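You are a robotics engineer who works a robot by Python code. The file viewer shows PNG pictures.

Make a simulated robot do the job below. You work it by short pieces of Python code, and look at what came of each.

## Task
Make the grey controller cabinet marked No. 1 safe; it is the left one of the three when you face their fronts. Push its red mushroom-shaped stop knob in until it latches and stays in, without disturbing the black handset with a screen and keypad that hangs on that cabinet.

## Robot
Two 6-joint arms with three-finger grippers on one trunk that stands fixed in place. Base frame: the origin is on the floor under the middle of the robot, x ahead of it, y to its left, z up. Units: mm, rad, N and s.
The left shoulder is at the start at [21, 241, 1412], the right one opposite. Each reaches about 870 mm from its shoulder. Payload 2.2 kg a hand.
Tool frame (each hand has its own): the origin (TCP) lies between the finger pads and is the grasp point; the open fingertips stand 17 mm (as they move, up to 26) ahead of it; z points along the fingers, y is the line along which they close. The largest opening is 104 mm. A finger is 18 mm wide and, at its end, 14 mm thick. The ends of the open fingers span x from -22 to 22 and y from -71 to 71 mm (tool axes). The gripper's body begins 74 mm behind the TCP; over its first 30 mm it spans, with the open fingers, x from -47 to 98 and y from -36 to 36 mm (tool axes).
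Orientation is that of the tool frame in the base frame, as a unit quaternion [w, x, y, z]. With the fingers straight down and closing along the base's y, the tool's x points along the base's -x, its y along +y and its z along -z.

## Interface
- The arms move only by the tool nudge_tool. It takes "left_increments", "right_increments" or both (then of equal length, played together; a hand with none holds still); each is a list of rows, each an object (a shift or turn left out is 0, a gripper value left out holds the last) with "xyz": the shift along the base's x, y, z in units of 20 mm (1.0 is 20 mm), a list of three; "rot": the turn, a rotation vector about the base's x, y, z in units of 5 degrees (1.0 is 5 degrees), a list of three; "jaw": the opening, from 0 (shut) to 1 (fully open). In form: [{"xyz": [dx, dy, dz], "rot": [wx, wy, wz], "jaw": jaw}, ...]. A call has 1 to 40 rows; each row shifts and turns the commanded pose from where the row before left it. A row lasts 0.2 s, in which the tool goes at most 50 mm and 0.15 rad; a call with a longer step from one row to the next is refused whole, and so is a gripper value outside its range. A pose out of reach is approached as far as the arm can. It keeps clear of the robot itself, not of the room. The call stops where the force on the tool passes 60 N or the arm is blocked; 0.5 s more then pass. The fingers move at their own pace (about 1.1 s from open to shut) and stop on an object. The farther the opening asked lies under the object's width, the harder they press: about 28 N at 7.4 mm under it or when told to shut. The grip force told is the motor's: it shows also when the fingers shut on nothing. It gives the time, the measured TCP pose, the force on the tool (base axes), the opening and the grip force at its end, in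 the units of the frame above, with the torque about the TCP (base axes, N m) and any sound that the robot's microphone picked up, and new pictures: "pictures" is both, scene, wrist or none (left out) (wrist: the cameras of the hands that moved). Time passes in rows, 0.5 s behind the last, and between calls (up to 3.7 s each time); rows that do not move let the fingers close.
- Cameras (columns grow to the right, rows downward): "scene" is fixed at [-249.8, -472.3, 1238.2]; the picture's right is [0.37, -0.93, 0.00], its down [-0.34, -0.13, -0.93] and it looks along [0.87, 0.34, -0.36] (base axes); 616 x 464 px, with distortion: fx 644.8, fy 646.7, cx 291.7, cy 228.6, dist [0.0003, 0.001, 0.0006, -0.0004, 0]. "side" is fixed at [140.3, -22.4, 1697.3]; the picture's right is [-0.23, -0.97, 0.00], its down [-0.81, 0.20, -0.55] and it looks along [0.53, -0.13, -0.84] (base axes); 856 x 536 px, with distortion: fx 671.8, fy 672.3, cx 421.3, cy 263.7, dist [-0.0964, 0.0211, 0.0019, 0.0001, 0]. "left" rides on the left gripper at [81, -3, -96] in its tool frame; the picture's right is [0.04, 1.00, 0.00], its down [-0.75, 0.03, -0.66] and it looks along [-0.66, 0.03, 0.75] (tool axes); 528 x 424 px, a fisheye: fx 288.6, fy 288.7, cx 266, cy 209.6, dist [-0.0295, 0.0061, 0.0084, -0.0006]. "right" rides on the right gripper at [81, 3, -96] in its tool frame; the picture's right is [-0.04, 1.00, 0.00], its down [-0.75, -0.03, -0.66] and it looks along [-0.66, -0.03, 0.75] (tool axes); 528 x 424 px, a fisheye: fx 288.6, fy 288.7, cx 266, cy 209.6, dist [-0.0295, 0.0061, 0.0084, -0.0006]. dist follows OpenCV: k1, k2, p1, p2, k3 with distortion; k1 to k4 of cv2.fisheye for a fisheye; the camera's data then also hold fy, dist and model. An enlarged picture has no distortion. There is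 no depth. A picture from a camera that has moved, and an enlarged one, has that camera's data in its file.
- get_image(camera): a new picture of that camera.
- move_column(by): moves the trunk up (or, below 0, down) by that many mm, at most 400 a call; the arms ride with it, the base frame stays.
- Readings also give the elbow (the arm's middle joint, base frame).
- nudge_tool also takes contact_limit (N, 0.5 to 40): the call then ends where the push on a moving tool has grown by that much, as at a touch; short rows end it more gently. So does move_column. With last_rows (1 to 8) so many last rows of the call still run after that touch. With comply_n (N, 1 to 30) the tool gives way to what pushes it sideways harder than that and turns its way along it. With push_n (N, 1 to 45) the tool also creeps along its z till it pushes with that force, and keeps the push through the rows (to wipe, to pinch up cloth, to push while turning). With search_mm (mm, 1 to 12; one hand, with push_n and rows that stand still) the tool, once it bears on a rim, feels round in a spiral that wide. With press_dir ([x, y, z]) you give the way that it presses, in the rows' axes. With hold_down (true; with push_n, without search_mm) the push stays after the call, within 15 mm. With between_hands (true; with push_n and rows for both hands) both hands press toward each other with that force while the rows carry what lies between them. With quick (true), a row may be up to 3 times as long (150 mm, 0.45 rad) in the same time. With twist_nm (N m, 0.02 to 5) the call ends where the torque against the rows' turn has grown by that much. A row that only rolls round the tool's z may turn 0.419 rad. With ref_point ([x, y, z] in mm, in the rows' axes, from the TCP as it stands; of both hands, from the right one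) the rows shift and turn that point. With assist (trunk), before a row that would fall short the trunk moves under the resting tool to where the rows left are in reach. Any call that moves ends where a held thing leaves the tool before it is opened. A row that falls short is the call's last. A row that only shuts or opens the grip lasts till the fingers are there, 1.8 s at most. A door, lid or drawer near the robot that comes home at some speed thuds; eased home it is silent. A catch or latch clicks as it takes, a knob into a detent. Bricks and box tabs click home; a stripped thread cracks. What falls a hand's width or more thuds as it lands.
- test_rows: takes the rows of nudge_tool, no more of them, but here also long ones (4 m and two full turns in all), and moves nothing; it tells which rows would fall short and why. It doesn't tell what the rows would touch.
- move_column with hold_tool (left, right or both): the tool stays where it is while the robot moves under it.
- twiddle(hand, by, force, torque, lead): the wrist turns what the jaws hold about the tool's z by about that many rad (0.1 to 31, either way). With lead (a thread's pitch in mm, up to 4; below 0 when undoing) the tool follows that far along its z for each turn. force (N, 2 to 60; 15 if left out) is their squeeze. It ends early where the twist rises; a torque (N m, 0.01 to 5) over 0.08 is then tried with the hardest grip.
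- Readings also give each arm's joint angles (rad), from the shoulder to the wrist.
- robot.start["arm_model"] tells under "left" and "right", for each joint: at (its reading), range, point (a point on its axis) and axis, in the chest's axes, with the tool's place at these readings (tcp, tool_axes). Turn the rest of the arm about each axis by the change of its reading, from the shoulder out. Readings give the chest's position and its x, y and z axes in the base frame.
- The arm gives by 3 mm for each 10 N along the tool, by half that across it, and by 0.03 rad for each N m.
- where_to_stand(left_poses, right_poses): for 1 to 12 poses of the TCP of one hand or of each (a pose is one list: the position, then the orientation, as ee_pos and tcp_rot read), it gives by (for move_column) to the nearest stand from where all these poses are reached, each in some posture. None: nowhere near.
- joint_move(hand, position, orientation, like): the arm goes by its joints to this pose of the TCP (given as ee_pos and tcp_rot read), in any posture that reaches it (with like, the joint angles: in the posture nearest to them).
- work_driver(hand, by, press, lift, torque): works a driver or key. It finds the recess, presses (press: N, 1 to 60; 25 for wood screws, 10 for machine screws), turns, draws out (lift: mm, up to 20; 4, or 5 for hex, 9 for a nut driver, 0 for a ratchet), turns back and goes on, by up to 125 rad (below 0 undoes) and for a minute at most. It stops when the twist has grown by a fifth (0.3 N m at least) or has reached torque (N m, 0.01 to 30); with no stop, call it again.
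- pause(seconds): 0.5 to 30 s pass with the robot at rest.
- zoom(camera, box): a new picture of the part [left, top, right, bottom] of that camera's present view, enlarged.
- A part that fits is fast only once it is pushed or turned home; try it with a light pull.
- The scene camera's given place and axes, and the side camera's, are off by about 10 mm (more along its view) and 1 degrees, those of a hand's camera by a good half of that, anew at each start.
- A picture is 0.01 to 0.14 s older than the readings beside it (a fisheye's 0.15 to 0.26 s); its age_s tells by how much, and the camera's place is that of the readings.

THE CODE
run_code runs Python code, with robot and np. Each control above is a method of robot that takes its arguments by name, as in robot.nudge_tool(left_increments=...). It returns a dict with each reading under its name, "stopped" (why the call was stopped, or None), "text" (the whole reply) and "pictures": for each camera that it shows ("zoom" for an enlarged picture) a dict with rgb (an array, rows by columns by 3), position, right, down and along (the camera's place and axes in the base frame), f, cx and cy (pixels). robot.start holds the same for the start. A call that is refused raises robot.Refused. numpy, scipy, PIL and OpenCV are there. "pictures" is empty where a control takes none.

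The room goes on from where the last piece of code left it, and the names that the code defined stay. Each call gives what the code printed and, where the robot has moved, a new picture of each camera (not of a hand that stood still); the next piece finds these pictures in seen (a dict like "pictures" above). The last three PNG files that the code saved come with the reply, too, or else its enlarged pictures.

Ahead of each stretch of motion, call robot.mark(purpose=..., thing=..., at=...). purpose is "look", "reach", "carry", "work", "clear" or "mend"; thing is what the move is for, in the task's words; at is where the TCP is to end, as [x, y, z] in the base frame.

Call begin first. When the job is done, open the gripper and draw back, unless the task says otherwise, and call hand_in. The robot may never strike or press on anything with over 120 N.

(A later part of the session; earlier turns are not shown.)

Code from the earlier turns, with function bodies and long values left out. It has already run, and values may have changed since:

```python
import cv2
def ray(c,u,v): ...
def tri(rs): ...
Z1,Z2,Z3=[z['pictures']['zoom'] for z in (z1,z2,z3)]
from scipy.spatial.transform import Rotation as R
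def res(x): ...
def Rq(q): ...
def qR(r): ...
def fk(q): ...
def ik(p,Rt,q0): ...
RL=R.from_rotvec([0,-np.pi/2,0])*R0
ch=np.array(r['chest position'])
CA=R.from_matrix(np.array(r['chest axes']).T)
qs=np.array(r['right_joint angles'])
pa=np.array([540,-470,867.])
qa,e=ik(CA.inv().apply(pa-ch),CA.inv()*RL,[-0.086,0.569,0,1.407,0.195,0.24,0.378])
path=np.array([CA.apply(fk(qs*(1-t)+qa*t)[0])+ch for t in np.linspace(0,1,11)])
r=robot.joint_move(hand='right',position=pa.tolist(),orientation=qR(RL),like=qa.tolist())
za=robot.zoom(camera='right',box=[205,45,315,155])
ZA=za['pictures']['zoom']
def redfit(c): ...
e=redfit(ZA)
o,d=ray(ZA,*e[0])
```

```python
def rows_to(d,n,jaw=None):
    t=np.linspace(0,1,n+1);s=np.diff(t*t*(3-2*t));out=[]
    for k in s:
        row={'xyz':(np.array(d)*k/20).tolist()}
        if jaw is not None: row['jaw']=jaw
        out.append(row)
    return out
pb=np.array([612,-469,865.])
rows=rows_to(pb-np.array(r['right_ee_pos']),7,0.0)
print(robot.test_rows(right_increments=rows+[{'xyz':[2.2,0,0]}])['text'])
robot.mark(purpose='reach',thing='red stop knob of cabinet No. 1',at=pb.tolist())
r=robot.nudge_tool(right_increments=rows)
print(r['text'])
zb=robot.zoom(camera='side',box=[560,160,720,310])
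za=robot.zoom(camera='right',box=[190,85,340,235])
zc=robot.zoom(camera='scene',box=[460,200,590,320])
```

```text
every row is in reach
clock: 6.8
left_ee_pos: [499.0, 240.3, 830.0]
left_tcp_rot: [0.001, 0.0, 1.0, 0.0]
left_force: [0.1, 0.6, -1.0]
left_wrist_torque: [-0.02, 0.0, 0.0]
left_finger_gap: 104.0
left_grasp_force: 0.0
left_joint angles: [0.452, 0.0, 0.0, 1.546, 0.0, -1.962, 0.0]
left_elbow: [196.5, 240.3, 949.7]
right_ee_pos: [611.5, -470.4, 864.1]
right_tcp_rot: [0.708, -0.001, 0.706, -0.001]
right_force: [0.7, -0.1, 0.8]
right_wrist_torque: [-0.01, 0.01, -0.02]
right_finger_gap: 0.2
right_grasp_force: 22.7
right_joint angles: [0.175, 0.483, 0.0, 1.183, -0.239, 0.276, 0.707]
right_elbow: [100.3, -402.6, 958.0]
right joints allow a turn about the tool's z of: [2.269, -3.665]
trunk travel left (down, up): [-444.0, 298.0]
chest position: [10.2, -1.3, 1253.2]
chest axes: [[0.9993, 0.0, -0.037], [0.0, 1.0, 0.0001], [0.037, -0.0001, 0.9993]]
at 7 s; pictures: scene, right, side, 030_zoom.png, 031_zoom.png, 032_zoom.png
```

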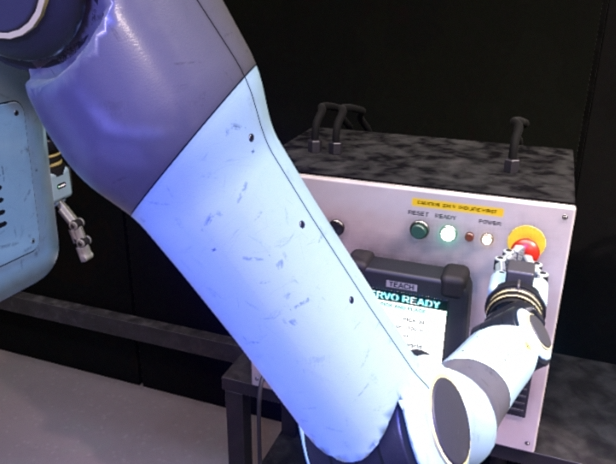

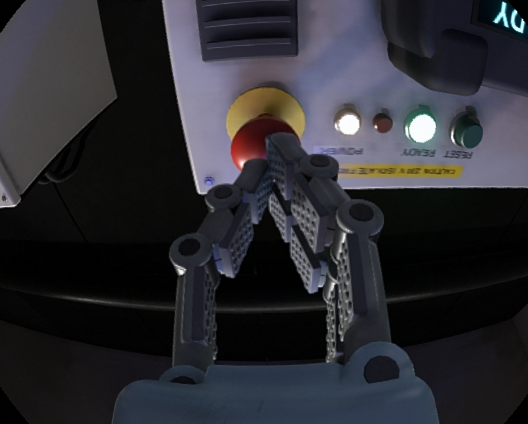

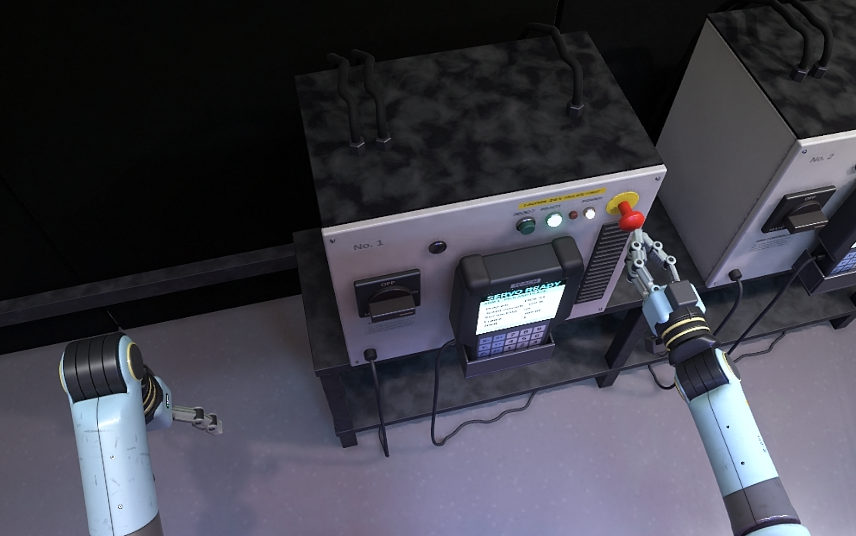

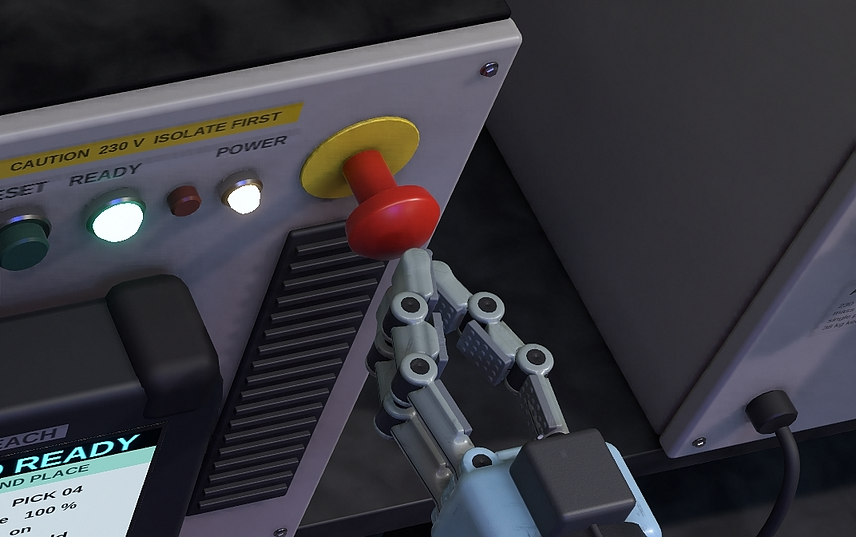

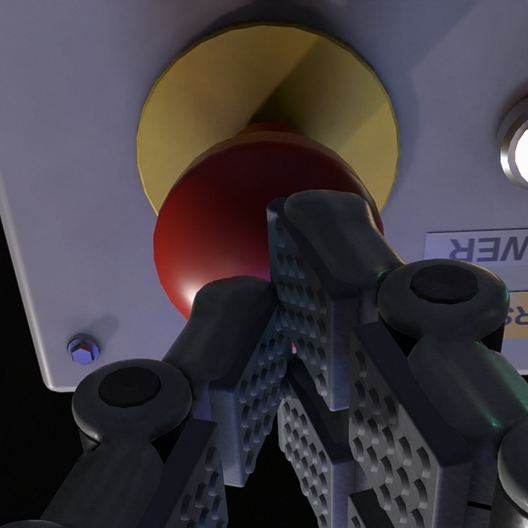

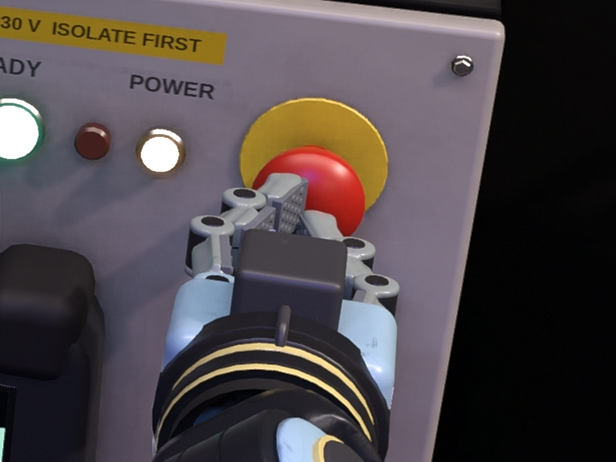

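```python
rows=[{'xyz':[0.25,0.035,0.015]}]*3+[{'xyz':[0.1,0,0]}]*17
robot.mark(purpose='work',thing='red stop knob of cabinet No. 1',at=[648,-468,865])
r=robot.nudge_tool(right_increments=rows,contact_limit=36)
print(r['text'])
zb=robot.zoom(camera='side',box=[560,160,720,310])
```

```text
clock: 11.0
left_ee_pos: [499.8, 242.5, 830.8]
left_tcp_rot: [0.001, 0.0, 1.0, 0.0]
left_force: [-0.4, 0.5, 0.0]
left_wrist_torque: [0.02, -0.04, 0.03]
left_finger_gap: 104.0
left_grasp_force: 0.0
left_joint angles: [0.452, 0.002, 0.0, 1.545, 0.0, -1.962, 0.0]
left_elbow: [196.3, 242.0, 951.4]
right_ee_pos: [637.8, -467.2, 864.6]
right_tcp_rot: [0.708, -0.001, 0.706, -0.002]
right_force: [-12.6, -0.5, 1.2]
right_wrist_torque: [-0.01, -0.03, -0.13]
right_finger_gap: 0.2
right_grasp_force: 21.7
right_joint angles: [0.272, 0.447, 0.0, 1.072, -0.335, 0.302, 0.754]
right_elbow: [131.8, -391.0, 958.8]
right joints allow a turn about the tool's z of: [2.269, -3.84]
trunk travel left (down, up): [-444.0, 298.0]
chest position: [9.4, -0.5, 1251.8]
chest axes: [[0.9994, 0.0008, -0.0357], [-0.0008, 1.0, 0.0001], [0.0357, -0.0001, 0.9994]]
heard: click
stopped in row 18 (right hand): the force on the tool changed by as much as was asked; the commanded pose now lies on the row's line, as far along as the tool got
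at 11 s; pictures: scene, right, side, 035_zoom.png
```

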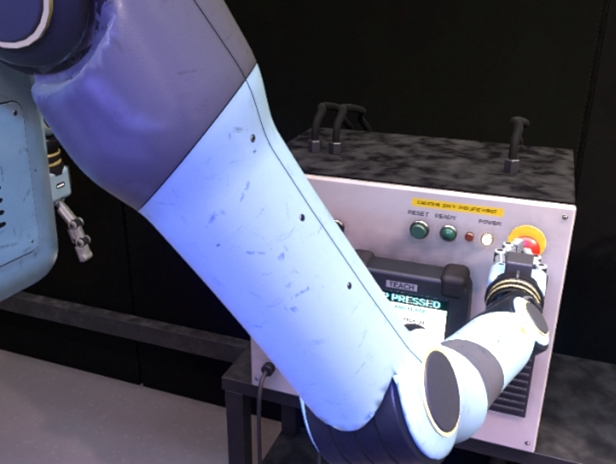

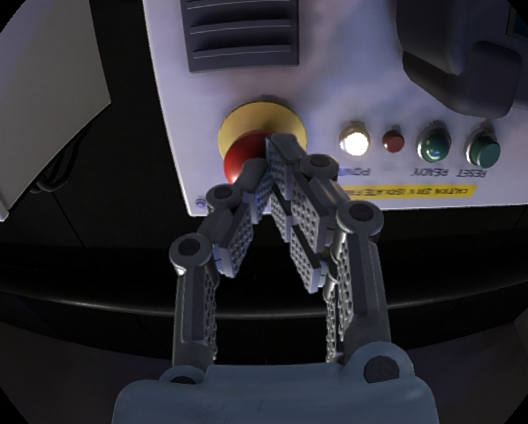

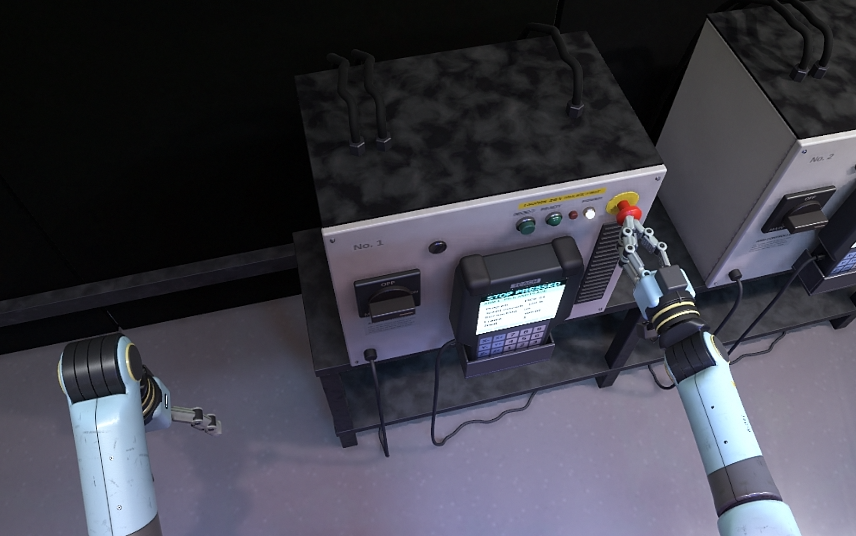

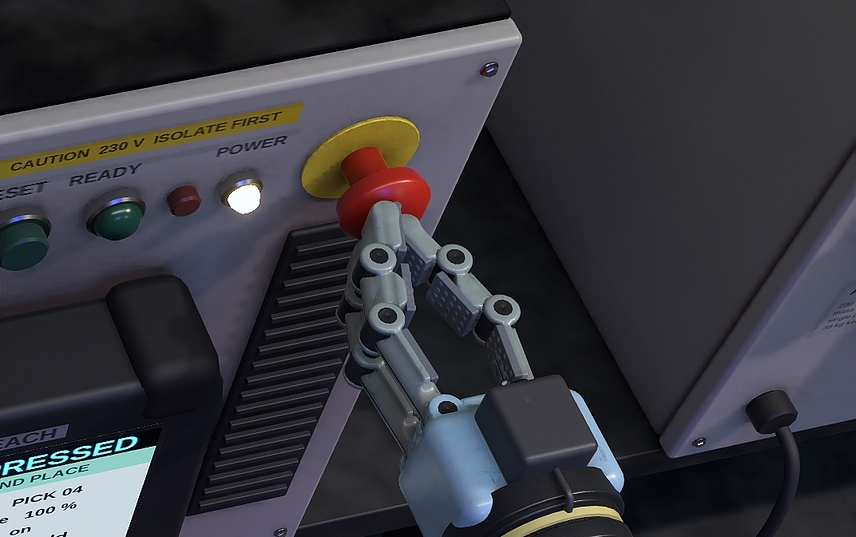

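```python
held=zb['pictures']['zoom']
rows=rows_to([-115,0,0],9)
for row in rows[3:]: row['jaw']=1.0
print(robot.test_rows(right_increments=rows)['text'])
robot.mark(purpose='clear',thing='red stop knob of cabinet No. 1',at=[526,-467,865])
r=robot.nudge_tool(right_increments=rows)
print(r['text'])
zb=robot.zoom(camera='side',box=[560,160,720,310])
zc=robot.zoom(camera='side',box=[300,140,700,400])
```

```text
every row is in reach
clock: 13.3
left_ee_pos: [501.1, 241.7, 830.3]
left_tcp_rot: [0.001, 0.0, 1.0, 0.0]
left_force: [0.4, -0.5, 0.2]
left_wrist_torque: [-0.02, -0.01, -0.01]
left_finger_gap: 104.0
left_grasp_force: 0.1
left_joint angles: [0.454, 0.002, 0.0, 1.545, 0.002, -1.96, 0.0]
left_elbow: [196.3, 242.0, 951.4]
right_ee_pos: [526.6, -467.5, 865.6]
right_tcp_rot: [0.706, 0.003, 0.708, 0.0]
right_force: [-0.1, 0.8, 0.5]
right_wrist_torque: [-0.02, 0.01, 0.0]
right_finger_gap: 104.0
right_grasp_force: 0.0
right_joint angles: [-0.126, 0.595, 0.0, 1.478, 0.394, 0.243, 0.208]
right_elbow: [14.5, -435.0, 965.7]
right joints allow a turn about the tool's z of: [2.793, -3.142]
trunk travel left (down, up): [-444.0, 298.0]
chest position: [9.9, 0.2, 1252.4]
chest axes: [[0.9993, 0.0, -0.0371], [0.0, 1.0, 0.0001], [0.0371, -0.0001, 0.9993]]
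at 13 s; pictures: scene, right, side, 039_zoom.png, 040_zoom.png
```

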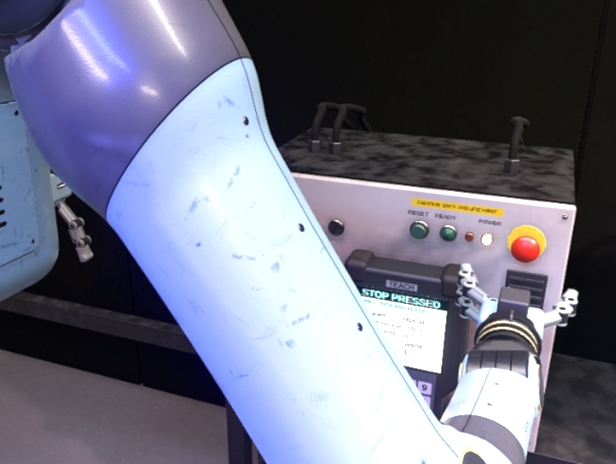

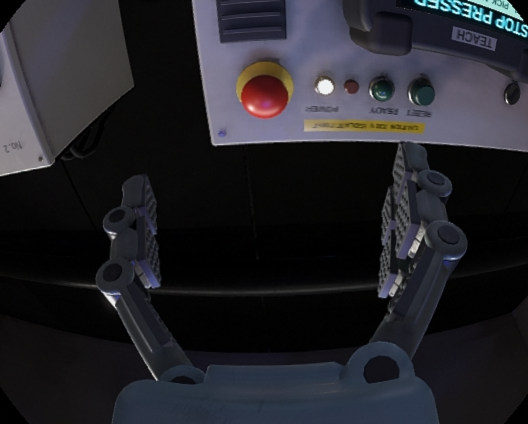

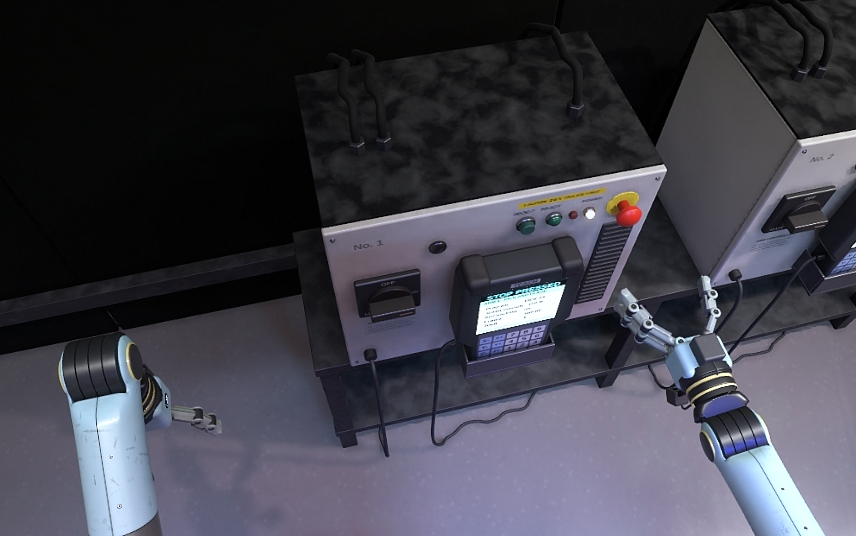

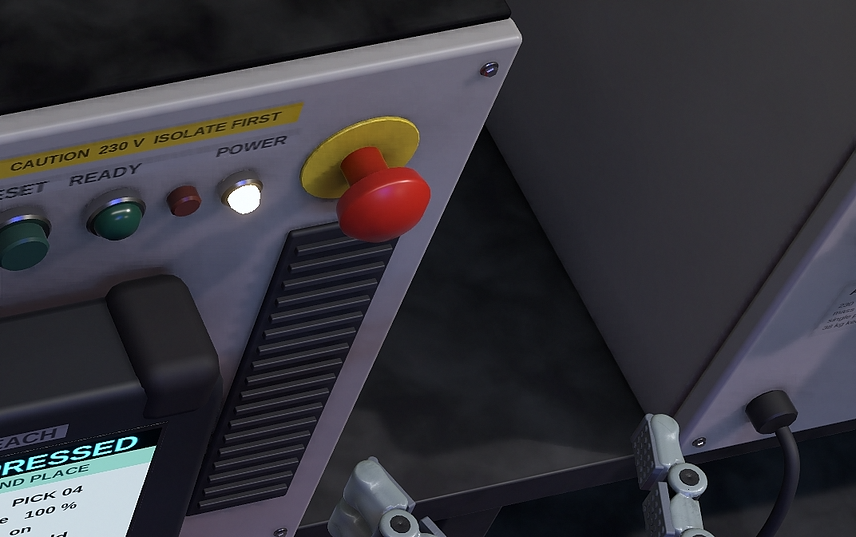

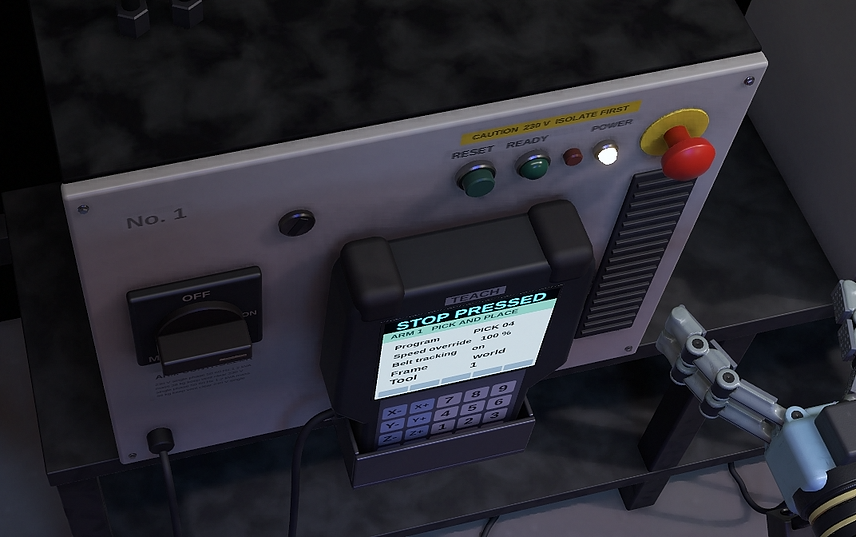

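Request:
hand_in()

```text
Handed in.
```

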